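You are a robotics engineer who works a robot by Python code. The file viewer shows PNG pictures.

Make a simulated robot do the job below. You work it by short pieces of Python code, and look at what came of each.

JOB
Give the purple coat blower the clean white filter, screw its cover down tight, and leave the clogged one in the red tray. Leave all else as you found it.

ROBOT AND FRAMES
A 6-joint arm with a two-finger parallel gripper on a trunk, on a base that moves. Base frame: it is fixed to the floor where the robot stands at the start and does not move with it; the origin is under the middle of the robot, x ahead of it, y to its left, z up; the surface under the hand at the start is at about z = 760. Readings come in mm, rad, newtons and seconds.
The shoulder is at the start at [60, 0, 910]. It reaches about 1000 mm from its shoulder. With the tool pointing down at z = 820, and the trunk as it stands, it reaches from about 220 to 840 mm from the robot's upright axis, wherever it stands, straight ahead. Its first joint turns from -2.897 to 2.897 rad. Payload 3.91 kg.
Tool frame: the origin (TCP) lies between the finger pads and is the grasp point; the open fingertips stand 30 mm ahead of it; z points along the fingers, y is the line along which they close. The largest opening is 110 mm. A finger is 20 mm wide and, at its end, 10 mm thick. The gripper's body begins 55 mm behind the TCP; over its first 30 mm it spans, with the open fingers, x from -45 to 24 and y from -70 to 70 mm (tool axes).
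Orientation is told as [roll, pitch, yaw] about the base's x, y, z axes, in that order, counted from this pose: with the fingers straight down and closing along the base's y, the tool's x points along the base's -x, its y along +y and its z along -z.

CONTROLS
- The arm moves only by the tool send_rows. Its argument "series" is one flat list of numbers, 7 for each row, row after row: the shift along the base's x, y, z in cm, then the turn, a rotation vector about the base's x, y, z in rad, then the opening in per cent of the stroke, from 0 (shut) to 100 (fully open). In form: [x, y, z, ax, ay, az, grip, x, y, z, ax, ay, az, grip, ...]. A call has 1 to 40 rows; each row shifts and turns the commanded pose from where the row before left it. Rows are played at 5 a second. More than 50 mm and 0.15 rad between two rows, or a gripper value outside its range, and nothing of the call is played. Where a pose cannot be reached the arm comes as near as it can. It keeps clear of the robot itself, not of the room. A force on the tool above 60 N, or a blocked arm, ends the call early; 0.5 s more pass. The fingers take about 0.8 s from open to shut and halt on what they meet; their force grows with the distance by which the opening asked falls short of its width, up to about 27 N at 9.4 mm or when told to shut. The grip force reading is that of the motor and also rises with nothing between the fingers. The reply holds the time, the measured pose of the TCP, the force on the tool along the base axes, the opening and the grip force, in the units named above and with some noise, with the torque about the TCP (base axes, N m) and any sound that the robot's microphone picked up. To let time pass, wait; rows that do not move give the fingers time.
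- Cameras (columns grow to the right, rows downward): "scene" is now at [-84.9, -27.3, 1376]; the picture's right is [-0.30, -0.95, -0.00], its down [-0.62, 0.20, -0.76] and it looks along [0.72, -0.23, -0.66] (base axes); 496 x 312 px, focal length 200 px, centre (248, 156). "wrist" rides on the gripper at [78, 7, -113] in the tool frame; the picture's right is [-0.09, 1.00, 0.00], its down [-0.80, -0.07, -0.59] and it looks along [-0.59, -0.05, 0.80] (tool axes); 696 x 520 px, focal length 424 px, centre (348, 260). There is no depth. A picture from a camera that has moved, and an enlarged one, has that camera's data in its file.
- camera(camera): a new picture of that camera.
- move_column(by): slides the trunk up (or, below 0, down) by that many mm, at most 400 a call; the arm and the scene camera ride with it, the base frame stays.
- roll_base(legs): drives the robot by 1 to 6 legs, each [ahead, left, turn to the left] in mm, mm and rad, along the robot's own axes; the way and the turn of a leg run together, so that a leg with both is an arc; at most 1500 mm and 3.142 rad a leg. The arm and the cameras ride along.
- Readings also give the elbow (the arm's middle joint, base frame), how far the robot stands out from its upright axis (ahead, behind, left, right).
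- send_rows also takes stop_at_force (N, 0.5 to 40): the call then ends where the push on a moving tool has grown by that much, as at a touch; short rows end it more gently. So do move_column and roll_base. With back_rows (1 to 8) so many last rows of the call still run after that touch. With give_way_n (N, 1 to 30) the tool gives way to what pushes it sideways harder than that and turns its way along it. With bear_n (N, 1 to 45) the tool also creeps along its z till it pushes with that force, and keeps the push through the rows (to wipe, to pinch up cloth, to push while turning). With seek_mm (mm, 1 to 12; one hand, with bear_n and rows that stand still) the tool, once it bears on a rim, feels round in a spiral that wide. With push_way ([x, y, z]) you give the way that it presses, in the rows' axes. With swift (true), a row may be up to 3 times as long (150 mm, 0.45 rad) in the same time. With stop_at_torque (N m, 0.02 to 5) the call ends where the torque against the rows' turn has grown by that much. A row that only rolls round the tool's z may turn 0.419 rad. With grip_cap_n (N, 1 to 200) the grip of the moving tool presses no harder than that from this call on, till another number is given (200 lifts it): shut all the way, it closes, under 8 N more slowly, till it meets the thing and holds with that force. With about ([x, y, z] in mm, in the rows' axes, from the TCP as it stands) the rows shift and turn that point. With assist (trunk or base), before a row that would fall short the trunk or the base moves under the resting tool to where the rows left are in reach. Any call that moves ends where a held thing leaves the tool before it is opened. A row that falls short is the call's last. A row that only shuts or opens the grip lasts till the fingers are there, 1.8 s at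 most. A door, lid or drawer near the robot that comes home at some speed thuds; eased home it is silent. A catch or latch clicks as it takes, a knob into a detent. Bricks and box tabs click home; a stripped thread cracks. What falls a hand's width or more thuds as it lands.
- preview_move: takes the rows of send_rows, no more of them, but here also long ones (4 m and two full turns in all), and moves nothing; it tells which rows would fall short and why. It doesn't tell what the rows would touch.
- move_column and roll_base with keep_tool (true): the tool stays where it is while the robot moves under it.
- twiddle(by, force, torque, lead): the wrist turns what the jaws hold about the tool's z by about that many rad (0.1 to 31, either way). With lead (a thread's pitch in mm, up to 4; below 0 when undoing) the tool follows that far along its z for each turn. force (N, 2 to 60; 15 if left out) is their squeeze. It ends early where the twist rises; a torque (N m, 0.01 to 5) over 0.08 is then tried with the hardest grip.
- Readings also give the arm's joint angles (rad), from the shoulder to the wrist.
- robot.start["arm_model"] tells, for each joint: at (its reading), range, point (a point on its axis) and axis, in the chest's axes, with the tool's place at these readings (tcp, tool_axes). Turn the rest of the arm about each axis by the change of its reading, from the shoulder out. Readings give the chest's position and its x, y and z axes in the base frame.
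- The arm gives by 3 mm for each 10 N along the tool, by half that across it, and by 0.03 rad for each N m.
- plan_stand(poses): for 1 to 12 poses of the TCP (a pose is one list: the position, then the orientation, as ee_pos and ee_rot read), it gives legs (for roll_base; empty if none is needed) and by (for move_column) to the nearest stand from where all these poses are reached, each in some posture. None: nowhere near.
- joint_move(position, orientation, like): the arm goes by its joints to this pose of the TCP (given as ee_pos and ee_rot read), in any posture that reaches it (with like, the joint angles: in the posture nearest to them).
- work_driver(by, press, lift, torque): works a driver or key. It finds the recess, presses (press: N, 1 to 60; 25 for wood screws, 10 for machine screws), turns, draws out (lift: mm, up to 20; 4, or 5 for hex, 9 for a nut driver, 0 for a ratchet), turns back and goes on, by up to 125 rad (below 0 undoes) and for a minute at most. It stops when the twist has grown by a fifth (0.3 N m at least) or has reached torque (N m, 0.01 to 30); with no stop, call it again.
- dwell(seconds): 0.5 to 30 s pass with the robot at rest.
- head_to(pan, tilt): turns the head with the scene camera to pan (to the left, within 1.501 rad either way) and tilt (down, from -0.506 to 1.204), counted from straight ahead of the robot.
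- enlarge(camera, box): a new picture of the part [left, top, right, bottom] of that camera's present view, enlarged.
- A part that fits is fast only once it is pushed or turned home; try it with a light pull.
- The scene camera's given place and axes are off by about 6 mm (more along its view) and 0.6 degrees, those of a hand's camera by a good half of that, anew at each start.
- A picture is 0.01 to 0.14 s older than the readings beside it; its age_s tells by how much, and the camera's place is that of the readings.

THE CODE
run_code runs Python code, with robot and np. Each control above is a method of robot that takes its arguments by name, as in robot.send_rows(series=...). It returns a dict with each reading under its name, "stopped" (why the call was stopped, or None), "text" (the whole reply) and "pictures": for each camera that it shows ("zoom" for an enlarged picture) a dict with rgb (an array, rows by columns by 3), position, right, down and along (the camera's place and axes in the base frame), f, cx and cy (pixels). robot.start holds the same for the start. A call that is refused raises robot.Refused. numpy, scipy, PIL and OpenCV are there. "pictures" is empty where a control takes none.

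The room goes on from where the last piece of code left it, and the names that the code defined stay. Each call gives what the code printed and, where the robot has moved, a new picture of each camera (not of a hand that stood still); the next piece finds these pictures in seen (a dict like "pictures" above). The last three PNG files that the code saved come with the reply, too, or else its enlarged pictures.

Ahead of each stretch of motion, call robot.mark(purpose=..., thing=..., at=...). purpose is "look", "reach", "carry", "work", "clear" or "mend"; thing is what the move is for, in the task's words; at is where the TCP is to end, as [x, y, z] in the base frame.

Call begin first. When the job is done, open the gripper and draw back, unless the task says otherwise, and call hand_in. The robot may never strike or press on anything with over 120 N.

Request:
begin()

```text
The code runs in /workdir/runs/start0.
time_s: 0.0
ee_pos: [404.2, -170.0, 1059.0]
ee_rot: [0.0, 0.001, -0.001]
ft_force: [-1.2, -0.1, -0.4]
ft_torque: [0.0, 0.02, 0.02]
width: 110.0
finger_force: 0.1
joint angles: [0.288, 0.168, 0.0, 1.478, 0.0, 1.496, -0.288]
elbow: [78.5, -6.3, 1343.0]
trunk travel left (down, up): [-325.0, 215.0]
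robot x, y, heading: [-0.8, 0.9, -0.001]
stands out: [463.0, 280.0, 280.0, 280.0]
chest position: [-0.7, -0.5, 910.1]
chest axes: [[1.0, 0.0, -0.0004], [0.0, 1.0, 0.0004], [0.0004, -0.0004, 1.0]]
head pan, tilt: [-0.307, 0.714]
at 0 s; pictures: scene, wrist
```

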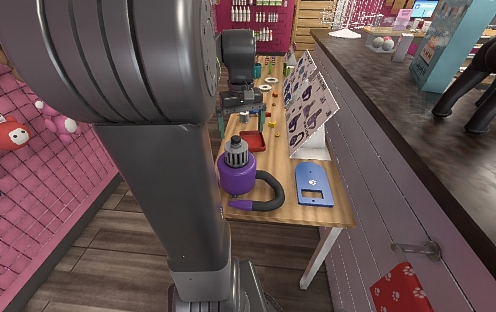

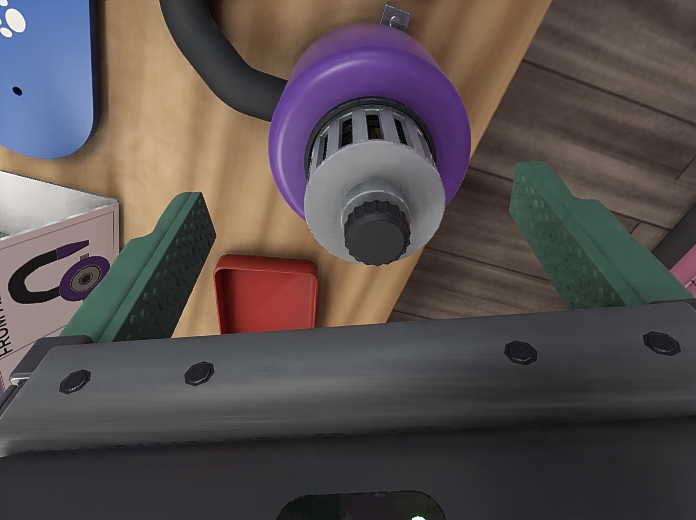

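```python
import numpy as np, json
from PIL import Image
print({k:v for k,v in robot.start.items() if k not in ('pictures','text')})
for c,p in robot.start['pictures'].items():
    print(c,{k:(v if k!='rgb' else v.shape) for k,v in p.items()})
z1=robot.enlarge(camera='scene',box=[200,110,350,230])
z2=robot.enlarge(camera='scene',box=[220,40,350,160])
z3=robot.enlarge(camera='scene',box=[240,50,310,120])
print(z1['text'])
```

```text
{'stopped': None, 'time_s': 0.0, 'ee_pos': [404.2, -170.0, 1059.0], 'ee_rot': [0.0, 0.001, -0.001], 'ft_force': [-1.2, -0.1, -0.4], 'ft_torque': [0.0, 0.02, 0.02], 'width': 110.0, 'finger_force': 0.1, 'joint angles': [0.288, 0.168, 0.0, 1.478, 0.0, 1.496, -0.288], 'elbow': [78.5, -6.3, 1343.0], 'trunk travel left (down, up)': [-325.0, 215.0], 'robot x, y, heading': [-0.8, 0.9, -0.001], 'stands out': [463.0, 280.0, 280.0, 280.0], 'chest position': [-0.7, -0.5, 910.1], 'chest axes': [[1.0, 0.0, -0.0004], [0.0, 1.0, 0.0004], [0.0004, -0.0004, 1.0]], 'head pan, tilt': [-0.307, 0.714], 'arm_model': {'at': [0.28833, 0.16825, 0.0, 1.47794, -0.00017, 1.4954, -0.28833], 'range': [[-2.86234, 2.86234], [-1.46608, 2.05949], [0.0, 0.0], [0.03491, 2.6529], [-2.86234, 2.86234], [-2.00713, 2.00713], [-3.00197, 3.00197]], 'point': [[59.7, 0.3, -179.9], [59.7, 0.3, 0.1], [80.3, -5.8, 127.3], [81.3, -6.0, 432.5], [187.8, -37.6, 374.0], [403.4, -169.4, 355.7], [403.4, -169.4, 285.7]], 'axis': [[0.0004, -0.0004, -1.0], [0.2843, 0.9587, -0.0002], [0.0, 0.0, 0.0], [0.2843, 0.9587, -0.0002], [0.956, -0.2835, -0.0749], [0.2843, 0.9587, -0.0003], [0.0004, -0.0005, -1.0]], 'slides': [False, False, False, False, False, False, False], 'tcp': [403.4, -169.5, 150.7], 'tool_axes': [[-1.0, 0.0, -0.0004], [0.0, 1.0, -0.0005], [0.0004, -0.0005, -1.0]]}}
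scene {'position': array([ -84.9,  -27.3, 1376. ]), 'right': array([-3.019e-01, -9.533e-01, -2.000e-04]), 'down': array([-0.6246,  0.198 , -0.7555]), 'along': array([ 0.7203, -0.228 , -0.6552]), 'f': 199.9, 'cx': 248.0, 'cy': 156.0, 'age_s': 0.11, 'rgb': (312, 496, 3)}
wrist {'position': array([ 326.3, -163.5, 1172.7]), 'right': array([8.820e-02, 9.961e-01, 9.000e-04]), 'down': array([ 0.8016, -0.0715,  0.5935]), 'along': array([ 0.5913, -0.0516, -0.8048]), 'f': 423.8, 'cx': 348.0, 'cy': 260.0, 'age_s': 0.119, 'rgb': (520, 696, 3)}
2.60 times; it has an f, cx and cy of its own
at 0 s; pictures: 002_zoom.png, 003_zoom.png, 004_zoom.png
```

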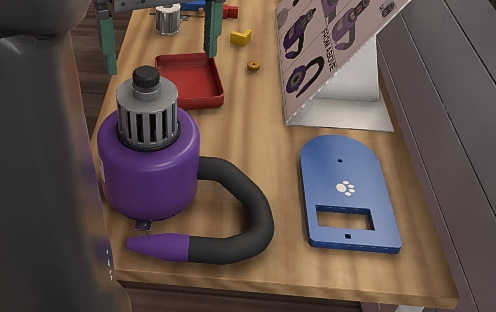

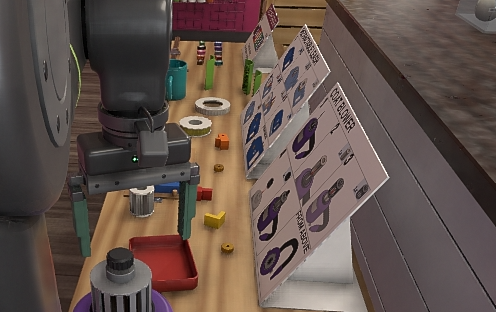

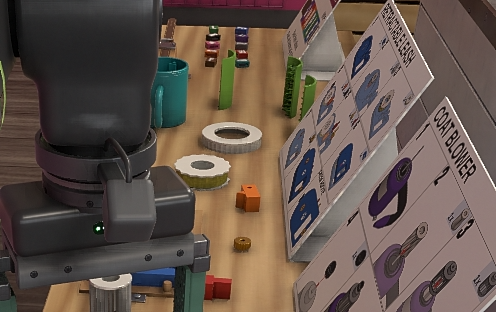

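```python
def save(p,name,scale=1):
    im=Image.fromarray(p['rgb'].astype(np.uint8))
    if scale!=1: im=im.resize((int(im.width*scale),int(im.height*scale)),Image.LANCZOS)
    im.save(name)
def zoom(cam,box,name=None,scale=1):
    r=robot.enlarge(camera=cam,box=box)
    p=r['pictures']['zoom']
    if name: save(p,name,scale)
    return p
a=zoom('scene',[275,70,355,120],'a.png',2)
b=zoom('scene',[270,110,350,160],'b.png',2)
c=zoom('scene',[215,100,295,150],'c.png',2)
print(a['rgb'].shape)
```

```text
(312, 496, 3)
at 0 s; pictures: a.png, b.png, c.png
```

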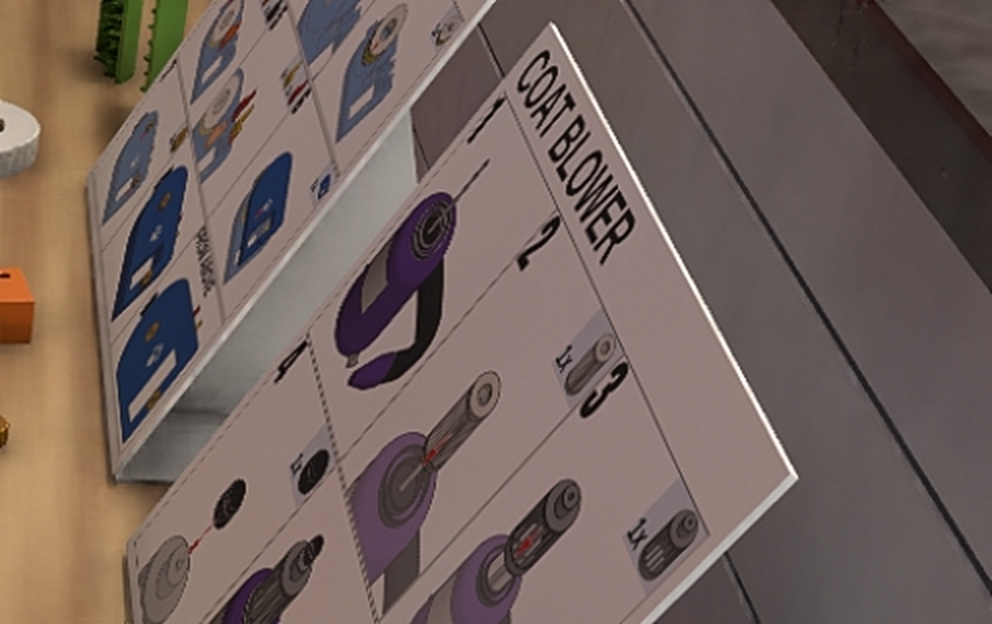

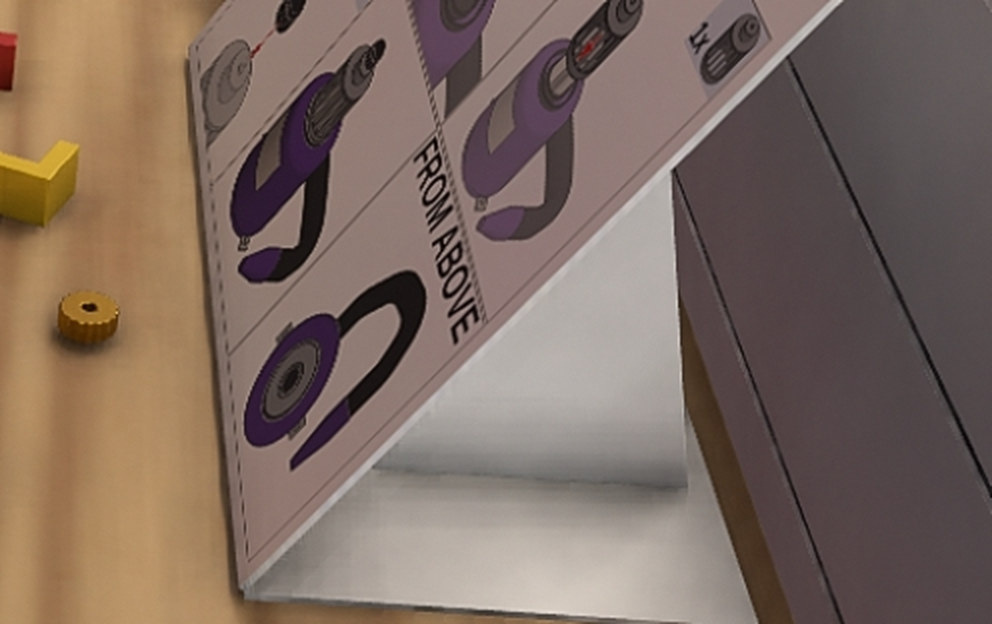

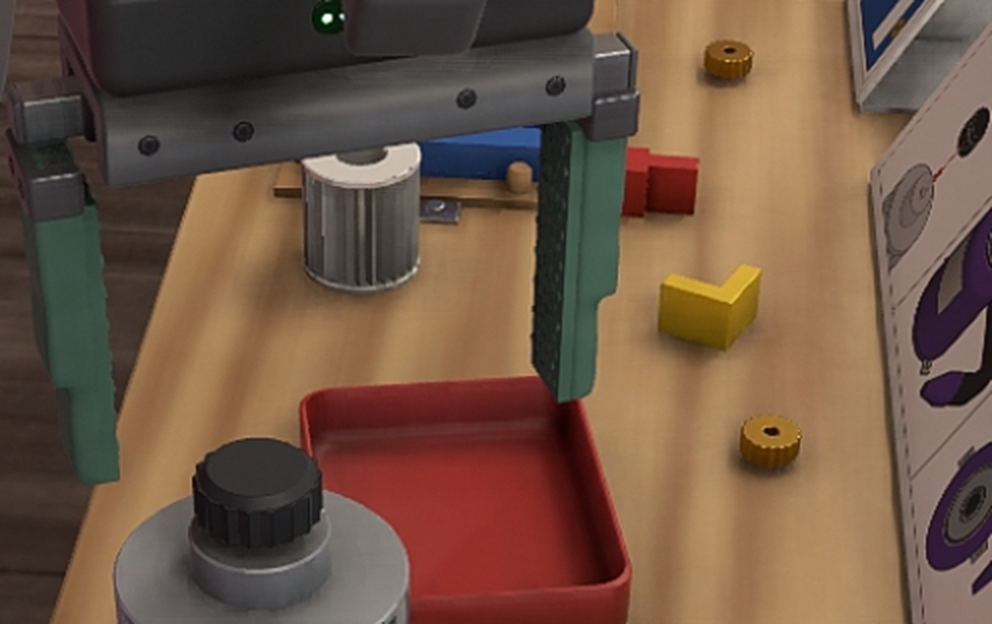

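```python
import cv2
def ray(p,u,v):
    d=p['along']+p['right']*(u-p['cx'])/p['f']+p['down']*(v-p['cy'])/p['f']
    return np.array(p['position'],float),d/np.linalg.norm(d)
def onz(p,u,v,z):
    o,d=ray(p,u,v); return o+d*(z-o[2])/d[2]
def proj(p,X):
    X=np.atleast_2d(np.array(X,float))-p['position']
    zz=X@p['along']
    return np.squeeze(np.stack([p['cx']+p['f']*(X@p['right'])/zz,p['cy']+p['f']*(X@p['down'])/zz],-1))
def tri(rays):
    A=np.zeros((3,3));b=np.zeros(3)
    for o,d in rays:
        M=np.eye(3)-np.outer(d,d);A+=M;b+=M@o
    X=np.linalg.solve(A,b)
    return X,[np.linalg.norm(np.cross(X-o,d)) for o,d in rays]
S0=robot.start['pictures']['scene'];W0=robot.start['pictures']['wrist']
# mosaic
mos=np.zeros((6*110,6*80,3),np.uint8)
def mosaic(cam,box,k=6):
    base=robot.camera(camera=cam)['pictures'][cam]
    H,W=base['rgb'].shape[:2]
    w=W//k;h=H//k
    out=np.zeros(((box[3]-box[1])*k,(box[2]-box[0])*k,3),np.uint8)
    big=dict(base);big['f']=base['f']*k;big['cx']=(base['cx']-box[0])*k;big['cy']=(base['cy']-box[1])*k
    for y in range(box[1],box[3],h-4):
        for x in range(box[0],box[2],w-4):
            x0=min(x,W-w);y0=min(y,H-h)
            p=zoom(cam,[x0,y0,x0+w,y0+h])
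            s=big['f']/p['f']
            M=np.array([[s,0,big['cx']-s*p['cx']],[0,s,big['cy']-s*p['cy']]])
            im=cv2.warpAffine(p['rgb'].astype(np.uint8),M,(out.shape[1],out.shape[0]),flags=cv2.INTER_CUBIC)
            m=cv2.warpAffine(np.ones(p['rgb'].shape[:2],np.uint8),M,(out.shape[1],out.shape[0]),flags=cv2.INTER_NEAREST)
            m=cv2.erode(m,np.ones((5,5),np.uint8))>0
            out[m]=im[m]
    big['rgb']=out
    return big
big=mosaic('scene',[205,50,350,230])
save(big,'a.png')
# corners in scene px
def f(u,v,b): return [b[0]+u/992*80,b[1]+v/624*50]
TL=f(552,22,(275,70));TR=f(797,476,(275,70));BL=f(188,50,(270,110));BR=f(245,597,(270,110))
src=(np.array([TL,TR,BR,BL])-[205,50])*6
Hm=cv2.getPerspectiveTransform(src.astype(np.float32),np.float32([[20,20],[1220,20],[1220,920],[20,920]]))
Image.fromarray(cv2.warpPerspective(big['rgb'],Hm,(1240,940),flags=cv2.INTER_CUBIC)).save('b.png')
w=zoom('wrist',[260,80,500,280],'c.png',1.5)
```

```text
at 0 s; pictures: a.png, b.png, c.png
```

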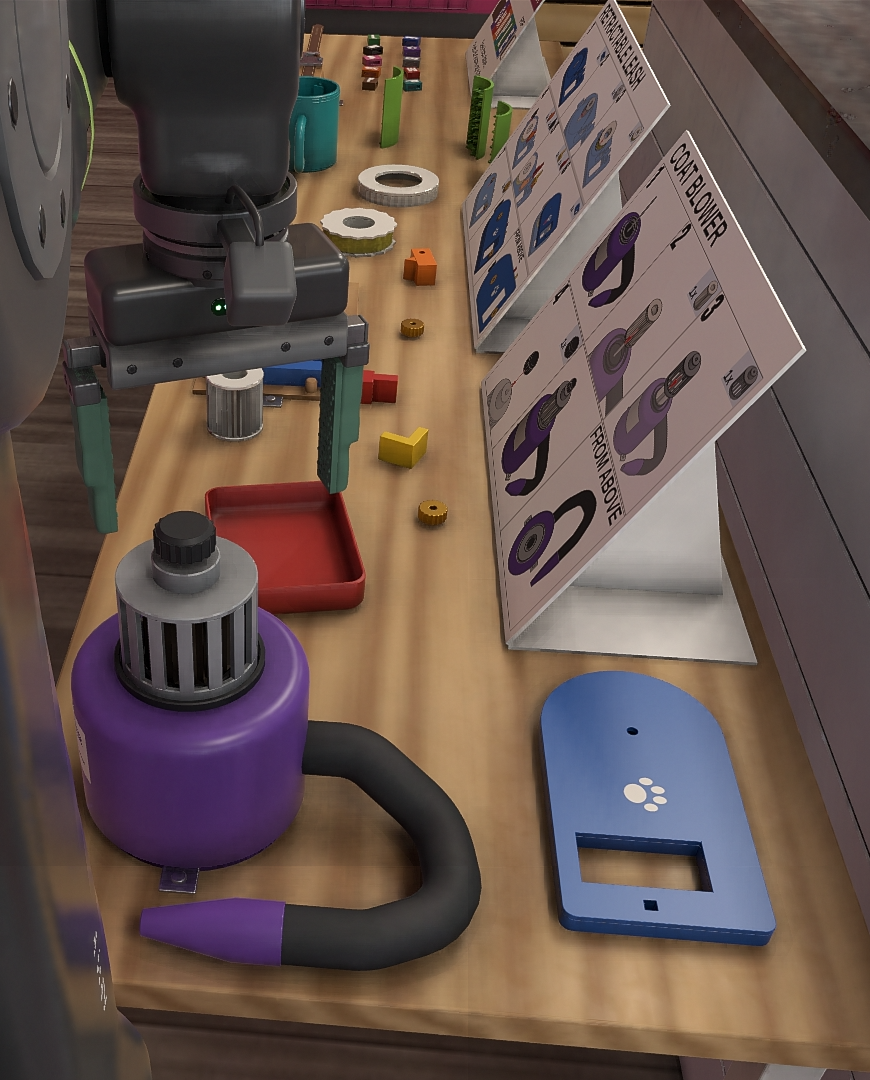

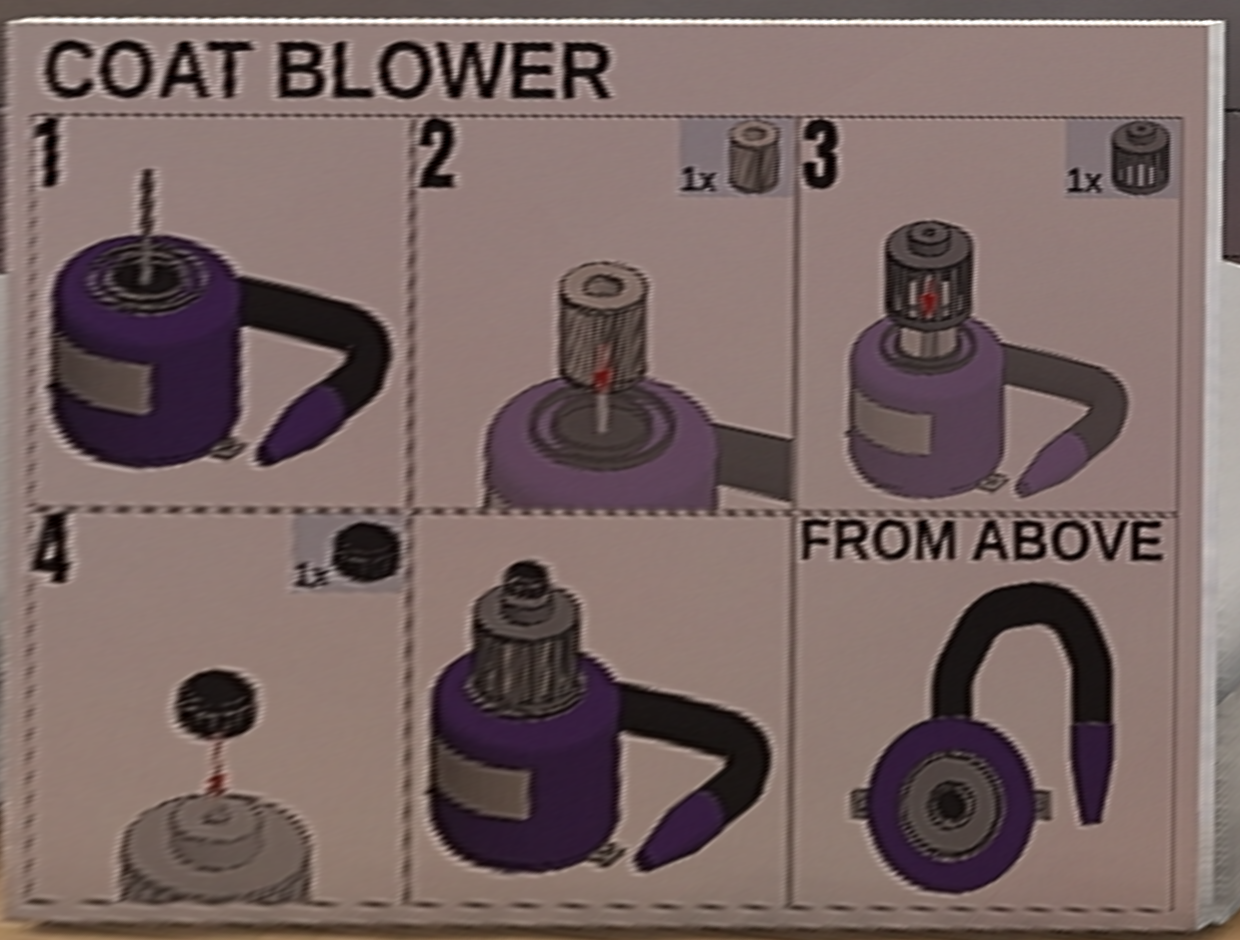

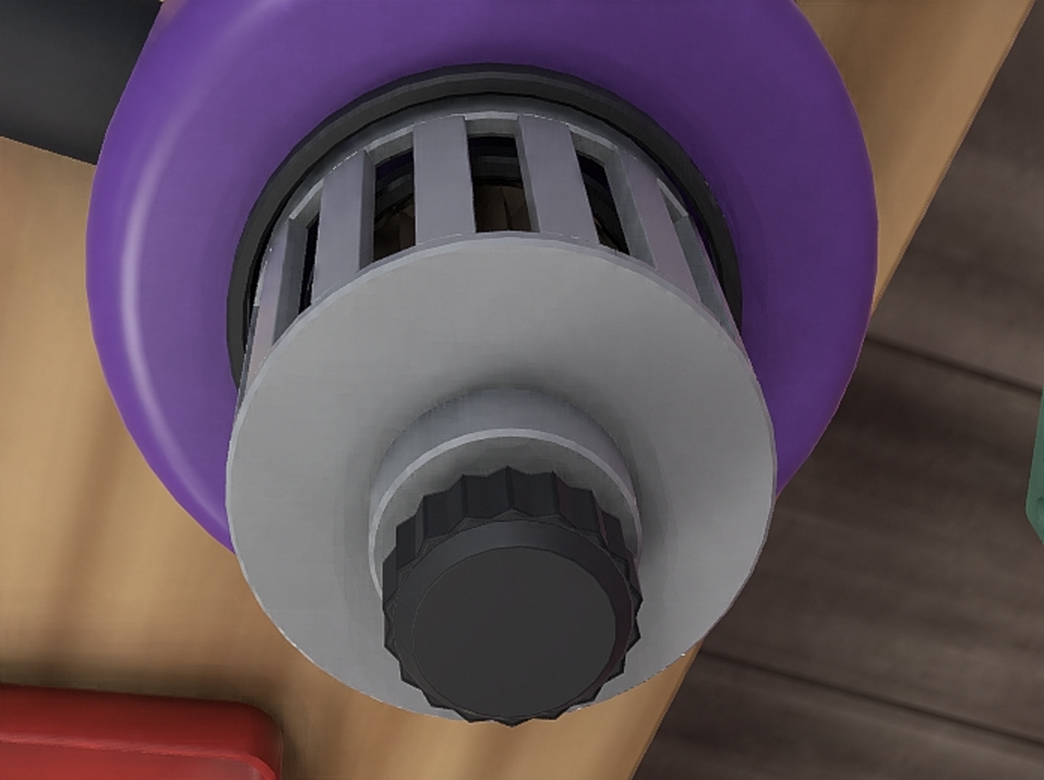

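```python
rw=ray(w,515/1.5,632/1.5); rs=ray(big,184,526)
print('knob top',tri([rw,rs]))
# tab screw
w2=zoom('wrist',[340,0,456,86],'a.png')
w3=zoom('wrist',[200,235,340,340],'b.png')
print(w2['f'],w3['f'])
print('tab',tri([ray(W0,396,19),ray(big,180,878)]))
for n,(u,v) in dict(tab=(180,878),filt_front=(235,438),trayFR=(362,604),gold=(433,520),yel=(405,466),cardBR=(508,647),edgeL=(116,987),edgeL2=(155,385),edgeR=(868,1040)).items():
    print(n,onz(big,u,v,760).round(1))
s=zoom('scene',[215,130,265,175],'c.png',2)
```

```text
knob top (array([ 463.26113425, -157.22533384,  971.99737957]), [np.float64(1.0000475362069927), np.float64(1.0000475362069507)])
2543.0 2099.0
tab (array([ 379.19786662, -124.89492035,  764.07830323]), [np.float64(2.3051765550441714), np.float64(2.305176555044197)])
tab [ 383.3 -123.4  760. ]
filt_front [ 878.  -308.8  760. ]
trayFR [ 604.6 -333.8  760. ]
gold [ 694.6 -436.   760. ]
yel [ 782.5 -446.4  760. ]
cardBR [ 521.3 -422.6  760. ]
edgeL [318.1 -67.5 760. ]
edgeL2 [1001.8 -259.7  760. ]
edgeR [ 156.4 -464.8  760. ]
at 0 s; pictures: a.png, b.png, c.png
```

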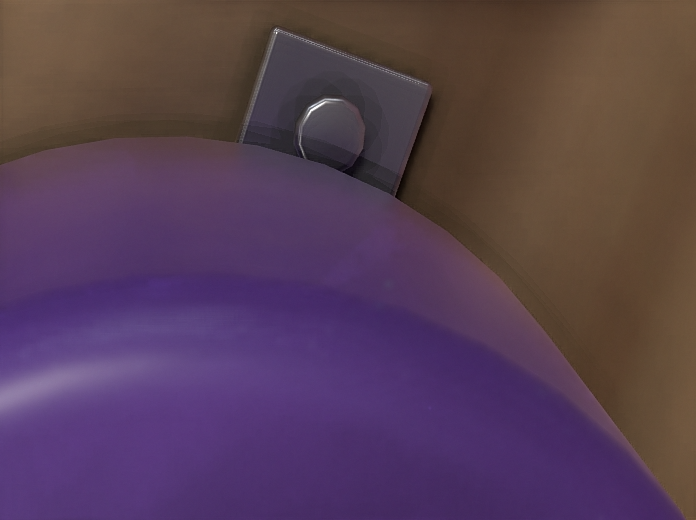

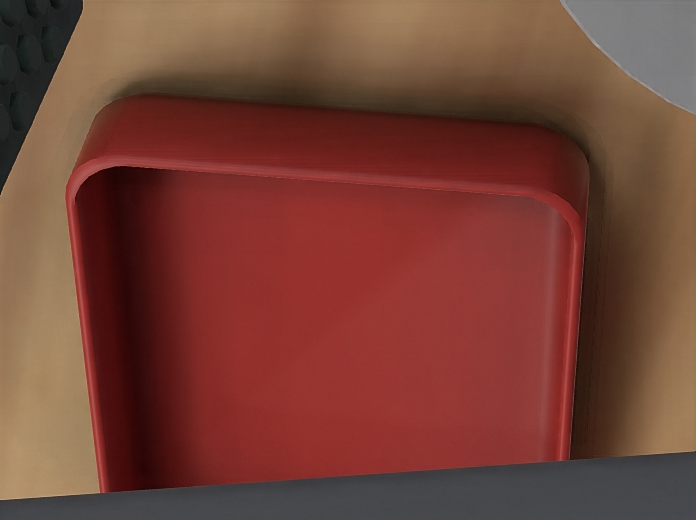

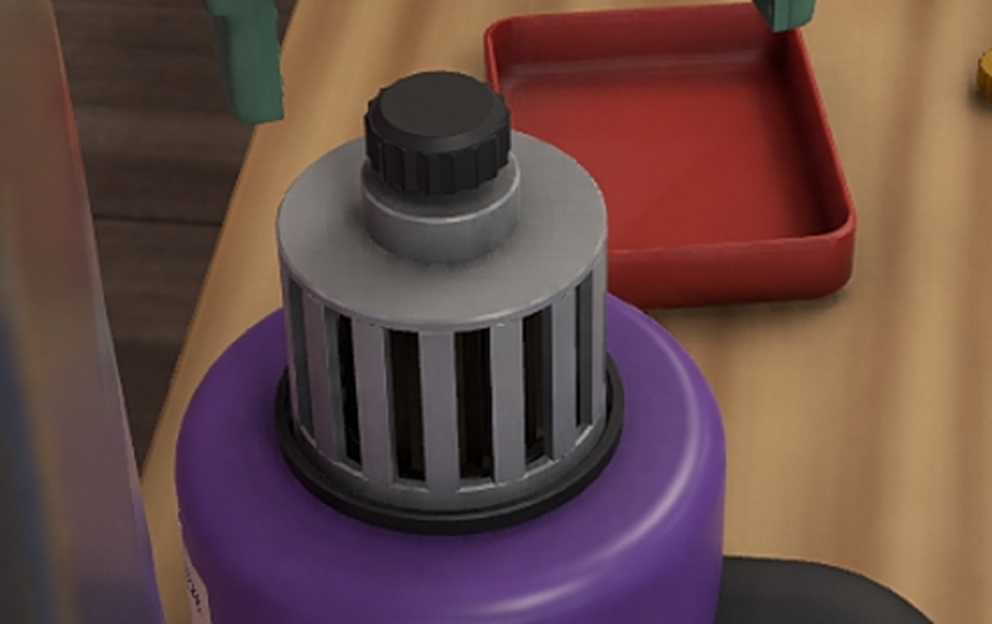

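```python
from scipy.optimize import least_squares
from PIL import ImageDraw
def circ(c,r,z,n=90):
    t=np.linspace(0,2*np.pi,n)
    return np.stack([c[0]+r*np.cos(t),c[1]+r*np.sin(t),np.full(n,z)],1)
def overlay(p,curves,name,scale=1.5,col=(0,255,0)):
    im=Image.fromarray(p['rgb'].astype(np.uint8)); im=im.resize((int(im.width*scale),int(im.height*scale)),Image.LANCZOS)
    d=ImageDraw.Draw(im)
    for C in curves:
        for q in np.atleast_2d(proj(p,C))*scale: d.ellipse([q[0]-.8,q[1]-.8,q[0]+.8,q[1]+.8],fill=col)
    im.save(name)
def fitc(p,pts,z,sc=1):
    P=np.array([onz(p,u/sc,v/sc,z)[:2] for u,v in pts])
    r=least_squares(lambda a:np.linalg.norm(P-a[:2],axis=1)-a[2],[*P.mean(0),20])
    return r.x.round(2),np.abs(r.fun).max().round(2)
Wp=dict(knobtop=[(412,630),(515,547),(617,630),(515,716)],boss=[(369,545),(505,429),(641,535),(420,458),(600,462)],cover=[(226,480),(500,232),(776,480),(430,715),(655,657),(300,312),(700,305)],ring=[(226,325),(490,63),(743,300),(300,147),(660,130)])
Sp=dict(knobtop=[(379,104),(438,71),(497,104),(438,136)],boss=[(362,178),(442,223),(521,176),(385,208),(500,208)],cover=[(276,228),(442,330),(607,222),(330,153),(560,155),(330,303),(560,298)],ring=[(275,410),(450,525),(624,405),(330,493),(570,490)])
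for k in Wp:
    for z in {'knobtop':[970,972,974],'boss':[954,956,958],'cover':[938,940,942],'ring':[870,874,878]}[k]:
        print(k,z,fitc(w,Wp[k],z,1.5),fitc(s,Sp[k],z,2))
for uv in [(60,262),(120,176),(20,312)]: print('wall foot',onz(S0,*uv,0).round())
for uv in [(302,288)]: print('leg',onz(S0,*uv,0).round())
print(robot.plan_stand(poses=[[905,-320,800,0,0,-0.3],[905,-320,1030,0,0,-0.3],[463,-157,960,0,0,-0.3],[463,-157,1060,0,0,-0.3]]))
```

```text
knobtop 970 (array([ 464.43, -158.15,   15.11]), np.float64(0.04)) (array([ 468.07, -157.99,   14.35]), np.float64(0.44))
knobtop 972 (array([ 463.06, -158.21,   14.96]), np.float64(0.04)) (array([ 465.35, -157.34,   14.28]), np.float64(0.43))
knobtop 974 (array([ 461.7 , -158.26,   14.82]), np.float64(0.04)) (array([ 462.63, -156.7 ,   14.21]), np.float64(0.43))
boss 954 (array([ 459.9 , -158.55,   20.92]), np.float64(0.21)) (array([ 459.99, -156.39,   20.02]), np.float64(0.42))
boss 956 (array([ 458.68, -158.6 ,   20.73]), np.float64(0.2)) (array([ 457.41, -155.78,   19.93]), np.float64(0.42))
boss 958 (array([ 457.46, -158.64,   20.54]), np.float64(0.2)) (array([ 454.83, -155.17,   19.83]), np.float64(0.41))
cover 938 (array([ 459.16, -158.97,   44.05]), np.float64(1.51)) (array([ 460.68, -155.69,   42.27]), np.float64(0.85))
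cover 940 (array([ 458.03, -159.01,   43.67]), np.float64(1.5)) (array([ 458.19, -155.11,   42.08]), np.float64(0.85))
cover 942 (array([ 456.9 , -159.05,   43.3 ]), np.float64(1.48)) (array([ 455.7 , -154.52,   41.89]), np.float64(0.85))
ring 870 (array([ 460.68, -158.21,   50.15]), np.float64(0.57)) (array([ 467.59, -157.34,   47.65]), np.float64(0.64))
ring 874 (array([ 458.91, -158.28,   49.49]), np.float64(0.56)) (array([ 463.22, -156.31,   47.27]), np.float64(0.64))
ring 878 (array([ 457.13, -158.35,   48.83]), np.float64(0.56)) (array([ 458.85, -155.28,   46.9 ]), np.float64(0.63))
wall foot [792. 981.   0.]
wall foot [1518.  730.    0.]
wall foot [ 553. 1094.    0.]
leg [ 185. -450.    0.]
{'stopped': None, 'text': 'legs: [[675.0, 150.0, 0.0]]\nby: 0.0', 'legs': [[675.0, 150.0, 0.0]], 'by': 0.0, 'pictures': {}}
at 0 s; pictures: scene, wrist
```

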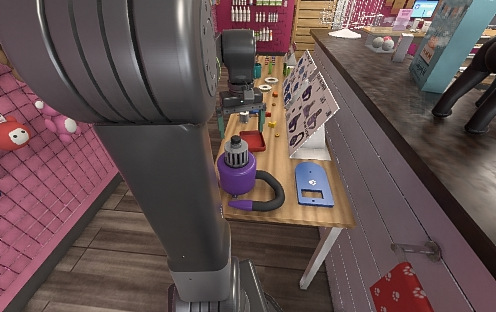

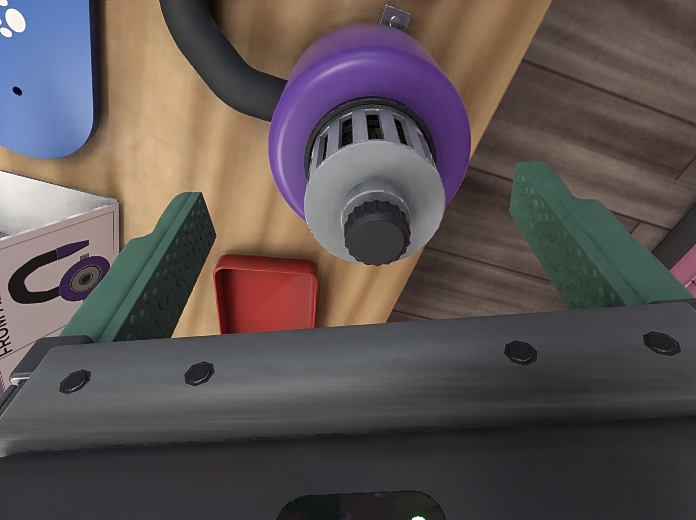

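```python
e1=onz(W0,551,0,760);e2=onz(W0,388,322,760);print(e1,e2,np.arctan2(*(e2-e1)[1::-1]))
robot.mark(purpose='look',thing='the floor beside the table',at=[404,-170,1059])
r=robot.head_to(pan=0.9,tilt=1.0)
print(r['text'])
p=robot.camera(camera='scene')['pictures']['scene']
overlay(p,[circ((0,0),280,0),circ((130,390),280,0),circ((650,250),280,0)],'a.png',2)
```

```text
[376.37183854   2.28805832 760.        ] [ 738.42878234 -145.12917334  760.        ] -0.38666854912255605
time_s: 1.8
ee_pos: [404.2, -169.9, 1059.0]
ee_rot: [0.0, 0.001, -0.001]
ft_force: [-0.2, -0.2, -0.7]
ft_torque: [-0.03, 0.03, 0.04]
width: 110.0
finger_force: 0.0
joint angles: [0.288, 0.168, 0.0, 1.478, 0.0, 1.496, -0.288]
elbow: [78.5, -6.3, 1343.0]
trunk travel left (down, up): [-325.0, 215.0]
robot x, y, heading: [-0.8, 0.9, -0.001]
stands out: [463.0, 280.0, 280.0, 280.0]
chest position: [-0.7, -0.5, 910.1]
chest axes: [[1.0, 0.0, -0.0003], [0.0, 1.0, 0.0003], [0.0003, -0.0003, 1.0]]
head pan, tilt: [0.902, 0.998]
at 2 s; pictures: scene, wrist, a.png
```

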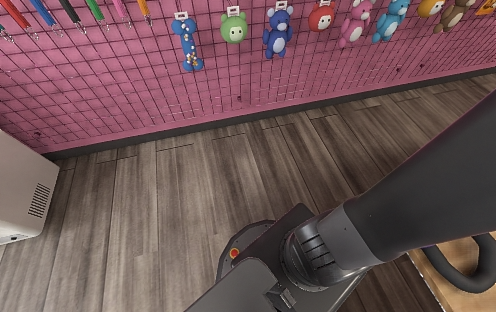

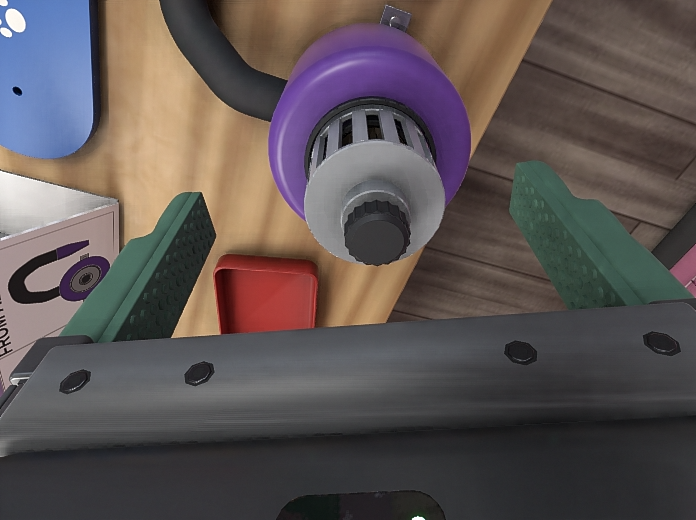

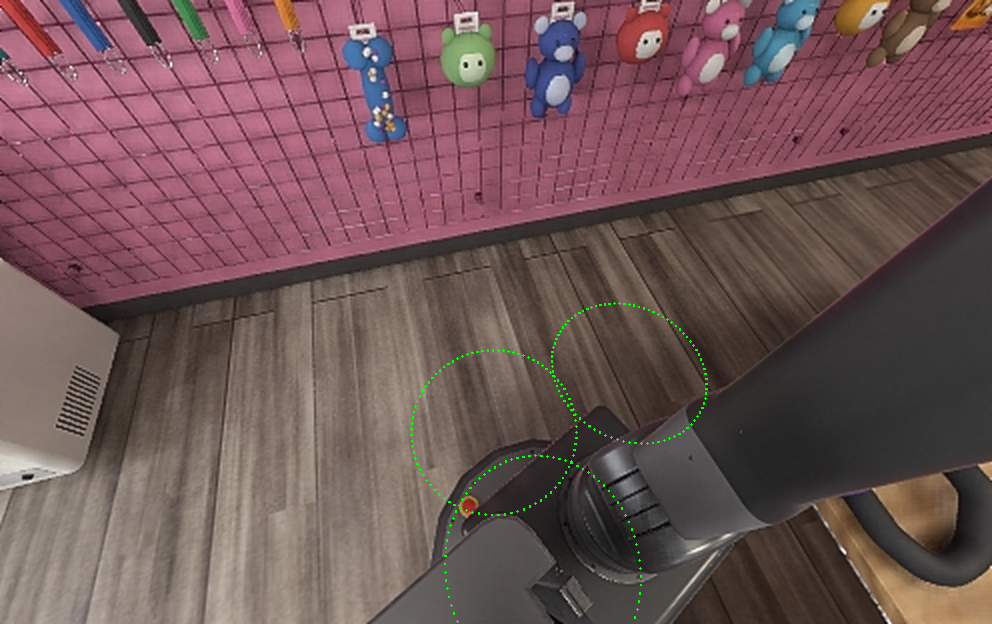

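```python
robot.mark(purpose='reach',thing='the purple coat blower',at=[404,-170,1059])
r=robot.roll_base(legs=[[128,446,-0.387],[500,20,0]],keep_tool=True)
print(r['text'])
r=robot.head_to(pan=-1.2,tilt=0.9)
print(r['text'])
```

```text
time_s: 21.6
ee_pos: [410.1, -174.2, 1060.0]
ee_rot: [0.004, -0.001, -0.005]
ft_force: [0.7, 0.1, 0.4]
ft_torque: [0.01, -0.02, 0.0]
width: 110.0
finger_force: 0.0
joint angles: [1.765, 0.456, 0.0, 1.124, -0.003, 1.566, -2.154]
elbow: [664.8, 90.0, 1318.4]
trunk travel left (down, up): [-325.0, 215.0]
robot x, y, heading: [688.6, 232.8, -0.397]
stands out: [280.0, 280.0, 280.0, 552.0]
chest position: [687.3, 232.1, 909.9]
chest axes: [[0.9235, -0.3835, 0.0009], [0.3835, 0.9235, 0.0016], [-0.0014, -0.0011, 1.0]]
head pan, tilt: [0.902, 0.998]
time_s: 24.0
ee_pos: [410.1, -174.0, 1060.1]
ee_rot: [0.004, -0.001, -0.003]
ft_force: [0.0, 0.1, -0.1]
ft_torque: [-0.01, 0.02, 0.0]
width: 110.0
finger_force: 0.0
joint angles: [1.765, 0.454, 0.0, 1.124, -0.003, 1.566, -2.154]
elbow: [664.8, 90.0, 1318.4]
trunk travel left (down, up): [-325.0, 215.0]
robot x, y, heading: [688.5, 232.8, -0.397]
stands out: [280.0, 280.0, 280.0, 552.0]
chest position: [687.2, 232.1, 909.9]
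chest axes: [[0.9235, -0.3835, 0.0009], [0.3835, 0.9235, 0.0015], [-0.0014, -0.0011, 1.0]]
head pan, tilt: [-1.199, 0.901]
at 24 s; pictures: scene, wrist
```

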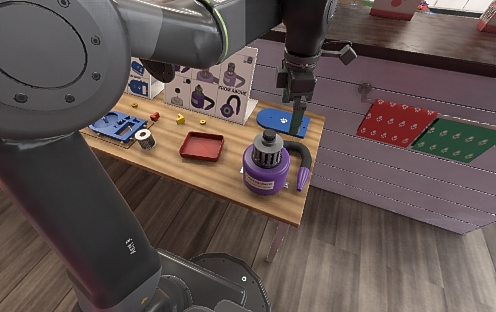

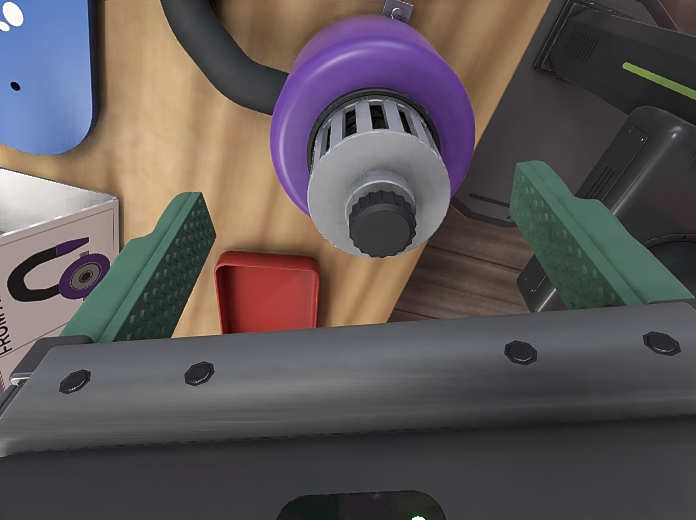

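```python
S1=seen['scene'];W1=seen['wrist']
big1=mosaic('scene',[85,95,325,230]);save(big1,'a.png')
s1=zoom('scene',[228,122,308,172],'b.png',2)
w1=zoom('wrist',[262,70,502,270],'c.png',1.5)
print(S1['position'],W1['position'])
```

```text
[ 528.   217.6 1360. ] [ 331.6 -166.3 1171.9]
at 24 s; pictures: a.png, b.png, c.png
```

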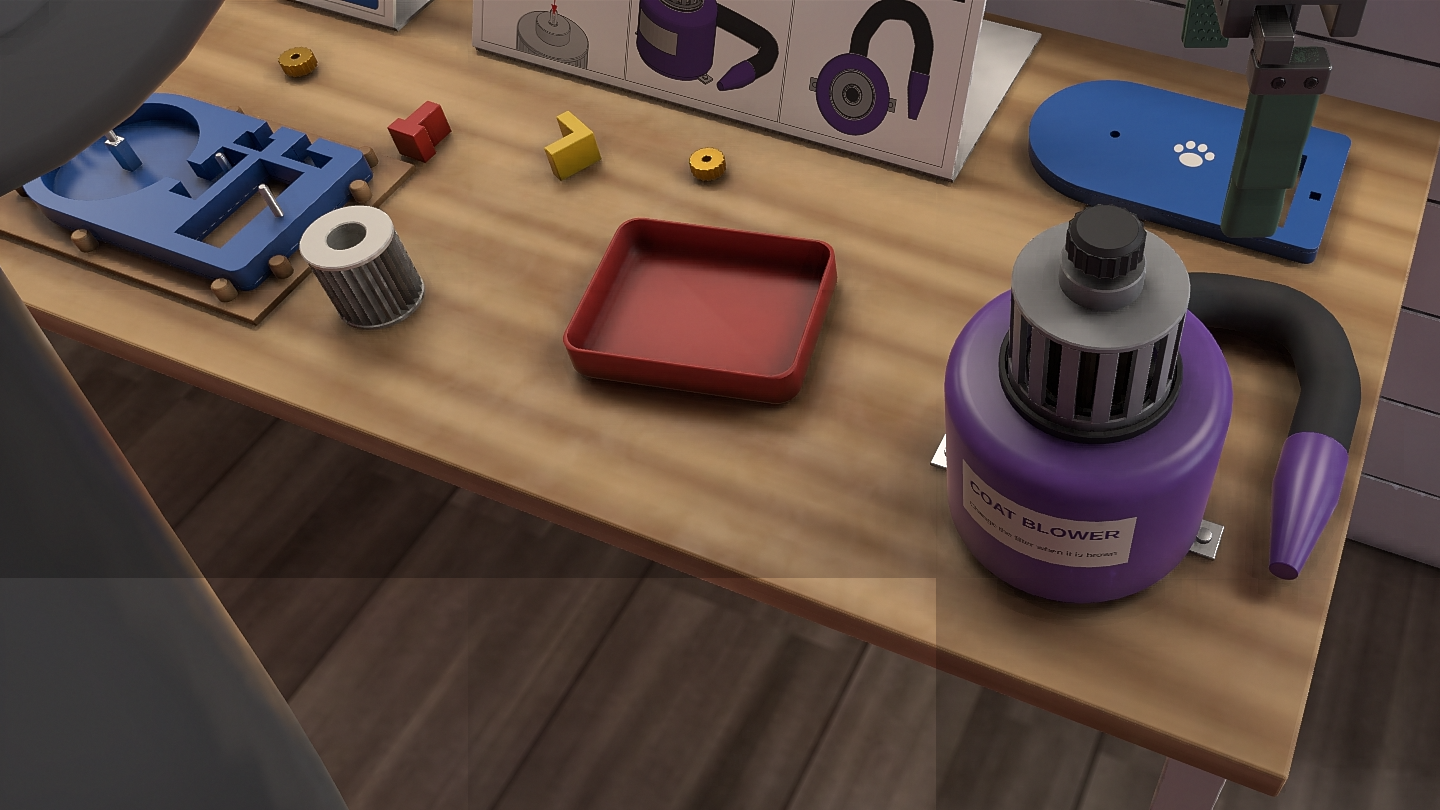

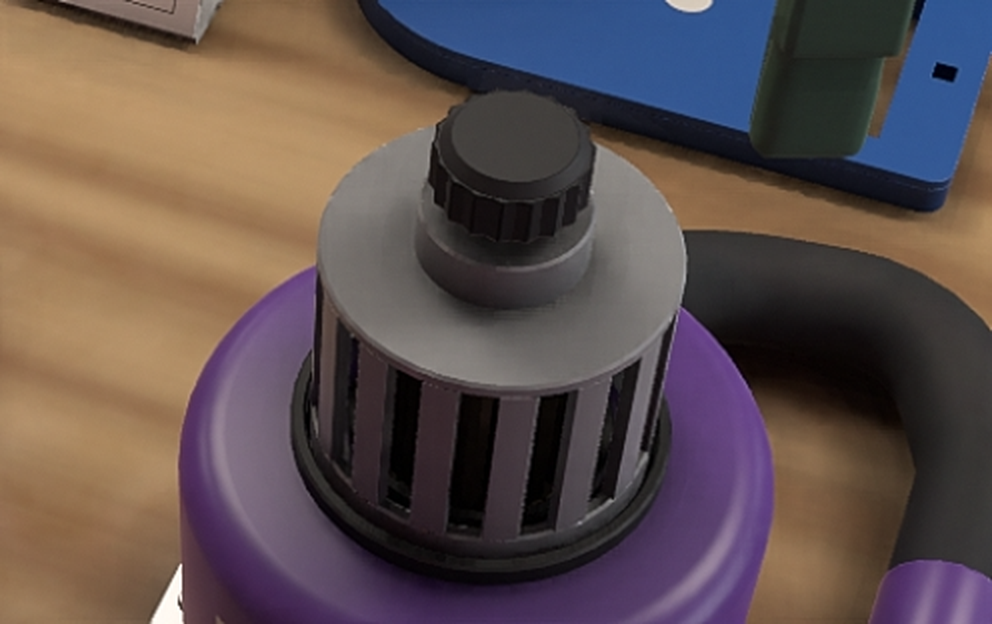

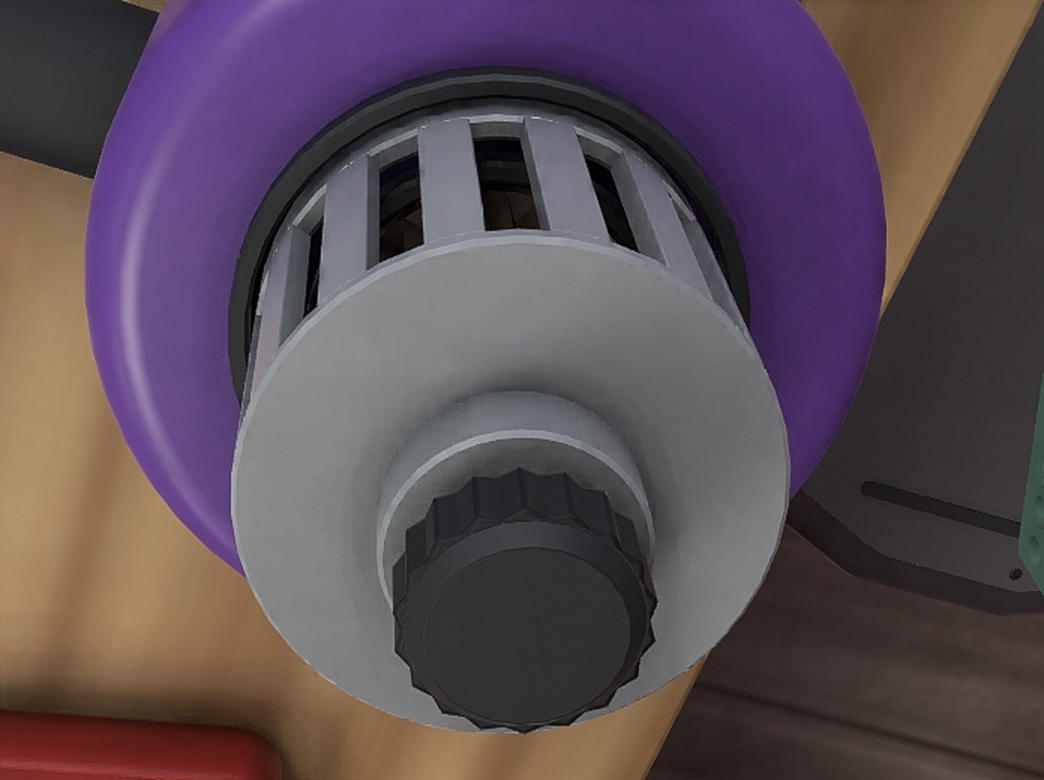

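```python
from scipy.spatial.transform import Rotation as Rot
from scipy.ndimage import map_coordinates, gaussian_filter
R0=np.diag([-1.,1,-1])
def Rtool(rpy): return Rot.from_euler('xyz',rpy).as_matrix()@R0
last=r
def edges(p,c,r,z,arcs=None,win=5,n=120,minG=2.0,sign=0,sig=1.0):
    """image edge points near a level circle; arcs in image angle degrees (0=right, 90=down)"""
    img=gaussian_filter(p['rgb'].astype(float),(sig,sig,0))
    q=proj(p,circ(c,r,z,n+1)[:-1]); q2=proj(p,circ(c,r+.1,z,n+1)[:-1]); cc=q.mean(0)
    tg=np.roll(q,-1,0)-np.roll(q,1,0); nm=np.stack([tg[:,1],-tg[:,0]],1); nm/=np.linalg.norm(nm,axis=1)[:,None]
    nm*=np.sign(((q-cc)*nm).sum(1))[:,None]
    out=[]
    ss=np.arange(-win,win+.01,.25)
    for a,m in zip(q,nm):
        ang=np.degrees(np.arctan2(*(a-cc)[::-1]))%360
        if arcs and not any((ang-lo)%360<=(hi-lo) for lo,hi in arcs): continue
        P=a+ss[:,None]*m
        if P.min()<2 or P[:,0].max()>img.shape[1]-3 or P[:,1].max()>img.shape[0]-3: continue
        v=np.stack([map_coordinates(img[...,k],[P[:,1]-.5,P[:,0]-.5],order=1) for k in range(3)],1)
        g=(v[4:]-v[:-4])
        G=np.linalg.norm(g,axis=1) if sign==0 else np.maximum(0,sign*g.sum(1)/1.732)
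        i=G.argmax()
        if G[i]<minG or i==0 or i==len(G)-1: continue
        out.append(P[i+2])
    return np.array(out)
def fitz(p,pts,z):
    P=np.array([onz(p,u,v,z)[:2] for u,v in pts])
    r=least_squares(lambda a:np.linalg.norm(P-a[:2],axis=1)-a[2],[*P.mean(0),20],loss='soft_l1',f_scale=.15)
    return r.x,np.median(np.abs(r.fun))
def showpts(p,ptsl,name,scale=1.5):
    im=Image.fromarray(p['rgb'].astype(np.uint8)); im=im.resize((int(im.width*scale),int(im.height*scale)),Image.LANCZOS)
    d=ImageDraw.Draw(im)
    for pts,col in zip(ptsl,[(0,255,0),(255,0,0),(0,255,255),(255,255,0),(255,0,255)]*3):
        for q in np.array(pts).reshape(-1,2)*scale: d.ellipse([q[0]-1,q[1]-1,q[0]+1,q[1]+1],fill=col)
    im.save(name)
Wp=dict(knobtop=[(424,637),(527,549),(631,637),(527,723)],boss=[(377,548),(518,429),(654,540)],cover=[(231,495),(515,229),(791,490),(450,728),(300,655)],ring=[(228,335),(495,66),(750,310)])
Sp=dict(knobtop=[(452,135),(515,91),(580,135),(515,182)],cover=[(316,255),(500,393),(687,257),(380,146),(640,168)],ring=[(291,415),(480,570),(672,425)])
for k in Wp:
    for z in {'knobtop':[974,978],'boss':[954,958],'cover':[938,942],'ring':[874,878]}[k]:
        print(k,z,fitc(w1,Wp[k],z,1.5),fitc(s1,Sp[k],z,2) if k in Sp else '')
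print('filter top',tri([ray(big1,347,236),ray(big,235,377)]))
print('gold',tri([ray(big1,707,159),ray(big,433,507)]))
print('tab',tri([ray(big1,1205,536),ray(W1,397,13)]))
```

```text
knobtop 974 (array([ 461.43, -157.54,   14.75]), np.float64(0.0)) (array([ 461.55, -166.65,   14.  ]), np.float64(0.0))
knobtop 978 (array([ 458.81, -157.71,   14.45]), np.float64(0.0)) (array([ 462.23, -162.67,   13.85]), np.float64(0.0))
boss 954 (array([ 459.33, -157.84,   20.97]), np.float64(0.0)) 
boss 958 (array([ 456.98, -157.99,   20.59]), np.float64(0.0)) 
cover 938 (array([ 459.47, -157.53,   44.54]), np.float64(0.12)) (array([ 461.95, -166.16,   42.7 ]), np.float64(0.25))
cover 942 (array([ 457.28, -157.68,   43.78]), np.float64(0.12)) (array([ 462.58, -162.52,   42.3 ]), np.float64(0.25))
ring 874 (array([ 458.21, -157.5 ,   49.39]), np.float64(0.0)) (array([ 461.84, -168.51,   47.65]), np.float64(0.0))
ring 878 (array([ 456.51, -157.62,   48.73]), np.float64(0.0)) (array([ 462.38, -165.33,   47.25]), np.float64(0.0))
filter top (array([ 915.34570963, -323.83192935,  810.33743348]), [np.float64(6.468678233481205), np.float64(6.468678233481188)])
gold (array([ 710.80303271, -444.80532081,  765.49917978]), [np.float64(3.9712956008648317), np.float64(3.971295600864896)])
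tab (array([ 385.80186556, -128.86050149,  757.13800674]), [np.float64(5.305858469439267), np.float64(5.305858469439375)])
at 24 s; pictures: none, as the robot has not moved
```

```python
cmd=dict(p=np.array(last['ee_pos'],float),R=Rtool(last['ee_rot']),g=100.)
def sync(r):
    cmd['p']=np.array(r['ee_pos'],float);cmd['R']=Rtool(r['ee_rot'])
def yaw_of(R):
    return Rot.from_matrix(R@R0.T).as_euler('xyz')[2]
def brief(r):
    print({k:r.get(k) for k in ['stopped','time_s','ee_pos','ee_rot','ft_force','ft_torque','width','finger_force','joint angles']})
    extra=[l for l in r['text'].split('\n') if not any(l.startswith(k) for k in ['time_s','ee_','ft_','width','finger_force','joint angles','elbow','trunk','robot x','stands','chest','head pan'])]
    if extra: print(extra)
def rows_to(pts,yaw=None,grip=None,v=35.,wv=0.14,blend=25.,gspan=(0,1),yspan=(0,1),n=None,tilt=(0,0)):
    """smooth rows through way points (corners rounded); v mm a row at most"""
    P=[cmd['p'].copy()]+[np.array(p,float) for p in pts]
    D=[P[0]]
    for i in range(1,len(P)-1):
        a,b,c=P[i-1],P[i],P[i+1]
        la,lc=np.linalg.norm(a-b),np.linalg.norm(c-b)
        k=min(blend,la/2,lc/2)
        s,e=b+(a-b)/la*k,b+(c-b)/lc*k
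        for t in np.linspace(0,1,12): D.append((1-t)**2*s+2*t*(1-t)*b+t*t*e)
    D.append(P[-1]);D=np.array(D)
    L=np.r_[0,np.cumsum(np.linalg.norm(np.diff(D,axis=0),axis=1))]
    y0=yaw_of(cmd['R'])
    if yaw is None: dy=0;yaw=y0
    else:
        y0=cmd.get('yaw',y0)+((y0-cmd.get('yaw',y0)+np.pi)%(2*np.pi)-np.pi); dy=yaw-y0
    e0=Rot.from_matrix(cmd['R']@R0.T).as_euler('xyz')
    def prof(N,a=0.22):
        t=(np.arange(N)+.5)/N; w=np.minimum(1,np.minimum(t,1-t)/a); return np.r_[0,np.cumsum(w)/w.sum()]
    N=n or int(max(2,np.ceil(L[-1]/v/0.76),np.ceil(abs(dy)/wv/0.76/(yspan[1]-yspan[0]))))
    s=prof(N)
    g0=cmd['g'];g1=g0 if grip is None else grip
    rows=[];p=P[0];R=cmd['R']
    for k in range(1,N+1):
        q=np.array([np.interp(s[k]*L[-1],L,D[:,j]) for j in range(3)]) if L[-1]>0 else p
        u=np.clip((s[k]-yspan[0])/(yspan[1]-yspan[0]),0,1)
        Rk=Rtool([e0[0]*(1-s[k])+tilt[0]*s[k],e0[1]*(1-s[k])+tilt[1]*s[k],y0+dy*u])
        g=g0+(g1-g0)*np.clip((s[k]-gspan[0])/(gspan[1]-gspan[0]),0,1)
        rows.append([*((q-p)/10),*Rot.from_matrix(Rk@R.T).as_rotvec(),g]);p=q;R=Rk
    return np.array(rows),dict(p=p,R=R,g=g1,yaw=yaw if dy else cmd.get('yaw',y0))
def go(pts,still=0,opts={},**k):
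    global last
    rows,end=rows_to(pts,**k)
    if still: rows=np.vstack([rows]+[[0,0,0,0,0,0,end['g']]]*still)
    last=robot.send_rows(series=[float(x) for x in rows.ravel()],**opts)
    cmd.update(end)
    if last['stopped']: sync(last)
    brief(last);return last
views=[]
def look(center,rad,name=None):
    base=robot.camera(camera='wrist')['pictures']['wrist']
    c=proj(base,center);h=rad*base['f']/((np.array(center)-base['position'])@base['along'])
    h=max(h,44);wd=h*696/520
    x0=int(np.clip(c[0]-wd,0,696-2*wd));y0=int(np.clip(c[1]-h,0,520-2*h))
    p=zoom('wrist',[x0,y0,int(x0+2*wd),int(y0+2*h)],name,1.5)
    return p
robot.mark(purpose='reach',thing="the cover's knob",at=[459,-158,989])
cmd['yaw']=0
go([[459,-158,1045]],yaw=-1.3,grip=75)
w2=look([459,-158,950],58,'a.png');st2=last
```

```text
{'stopped': None, 'time_s': 28.3, 'ee_pos': [458.5, -155.0, 1043.5], 'ee_rot': [-0.001, 0.003, -1.302], 'ft_force': [-0.6, 0.1, -0.2], 'ft_torque': [-0.02, -0.02, 0.03], 'width': 83.1, 'finger_force': 0.1, 'joint angles': [1.695, 0.356, 0.0, 1.299, -0.002, 1.485, -0.785]}
["joints allow a turn about the tool's z of: [3.665, -2.094]"]
at 28 s; pictures: scene, wrist, a.png
```

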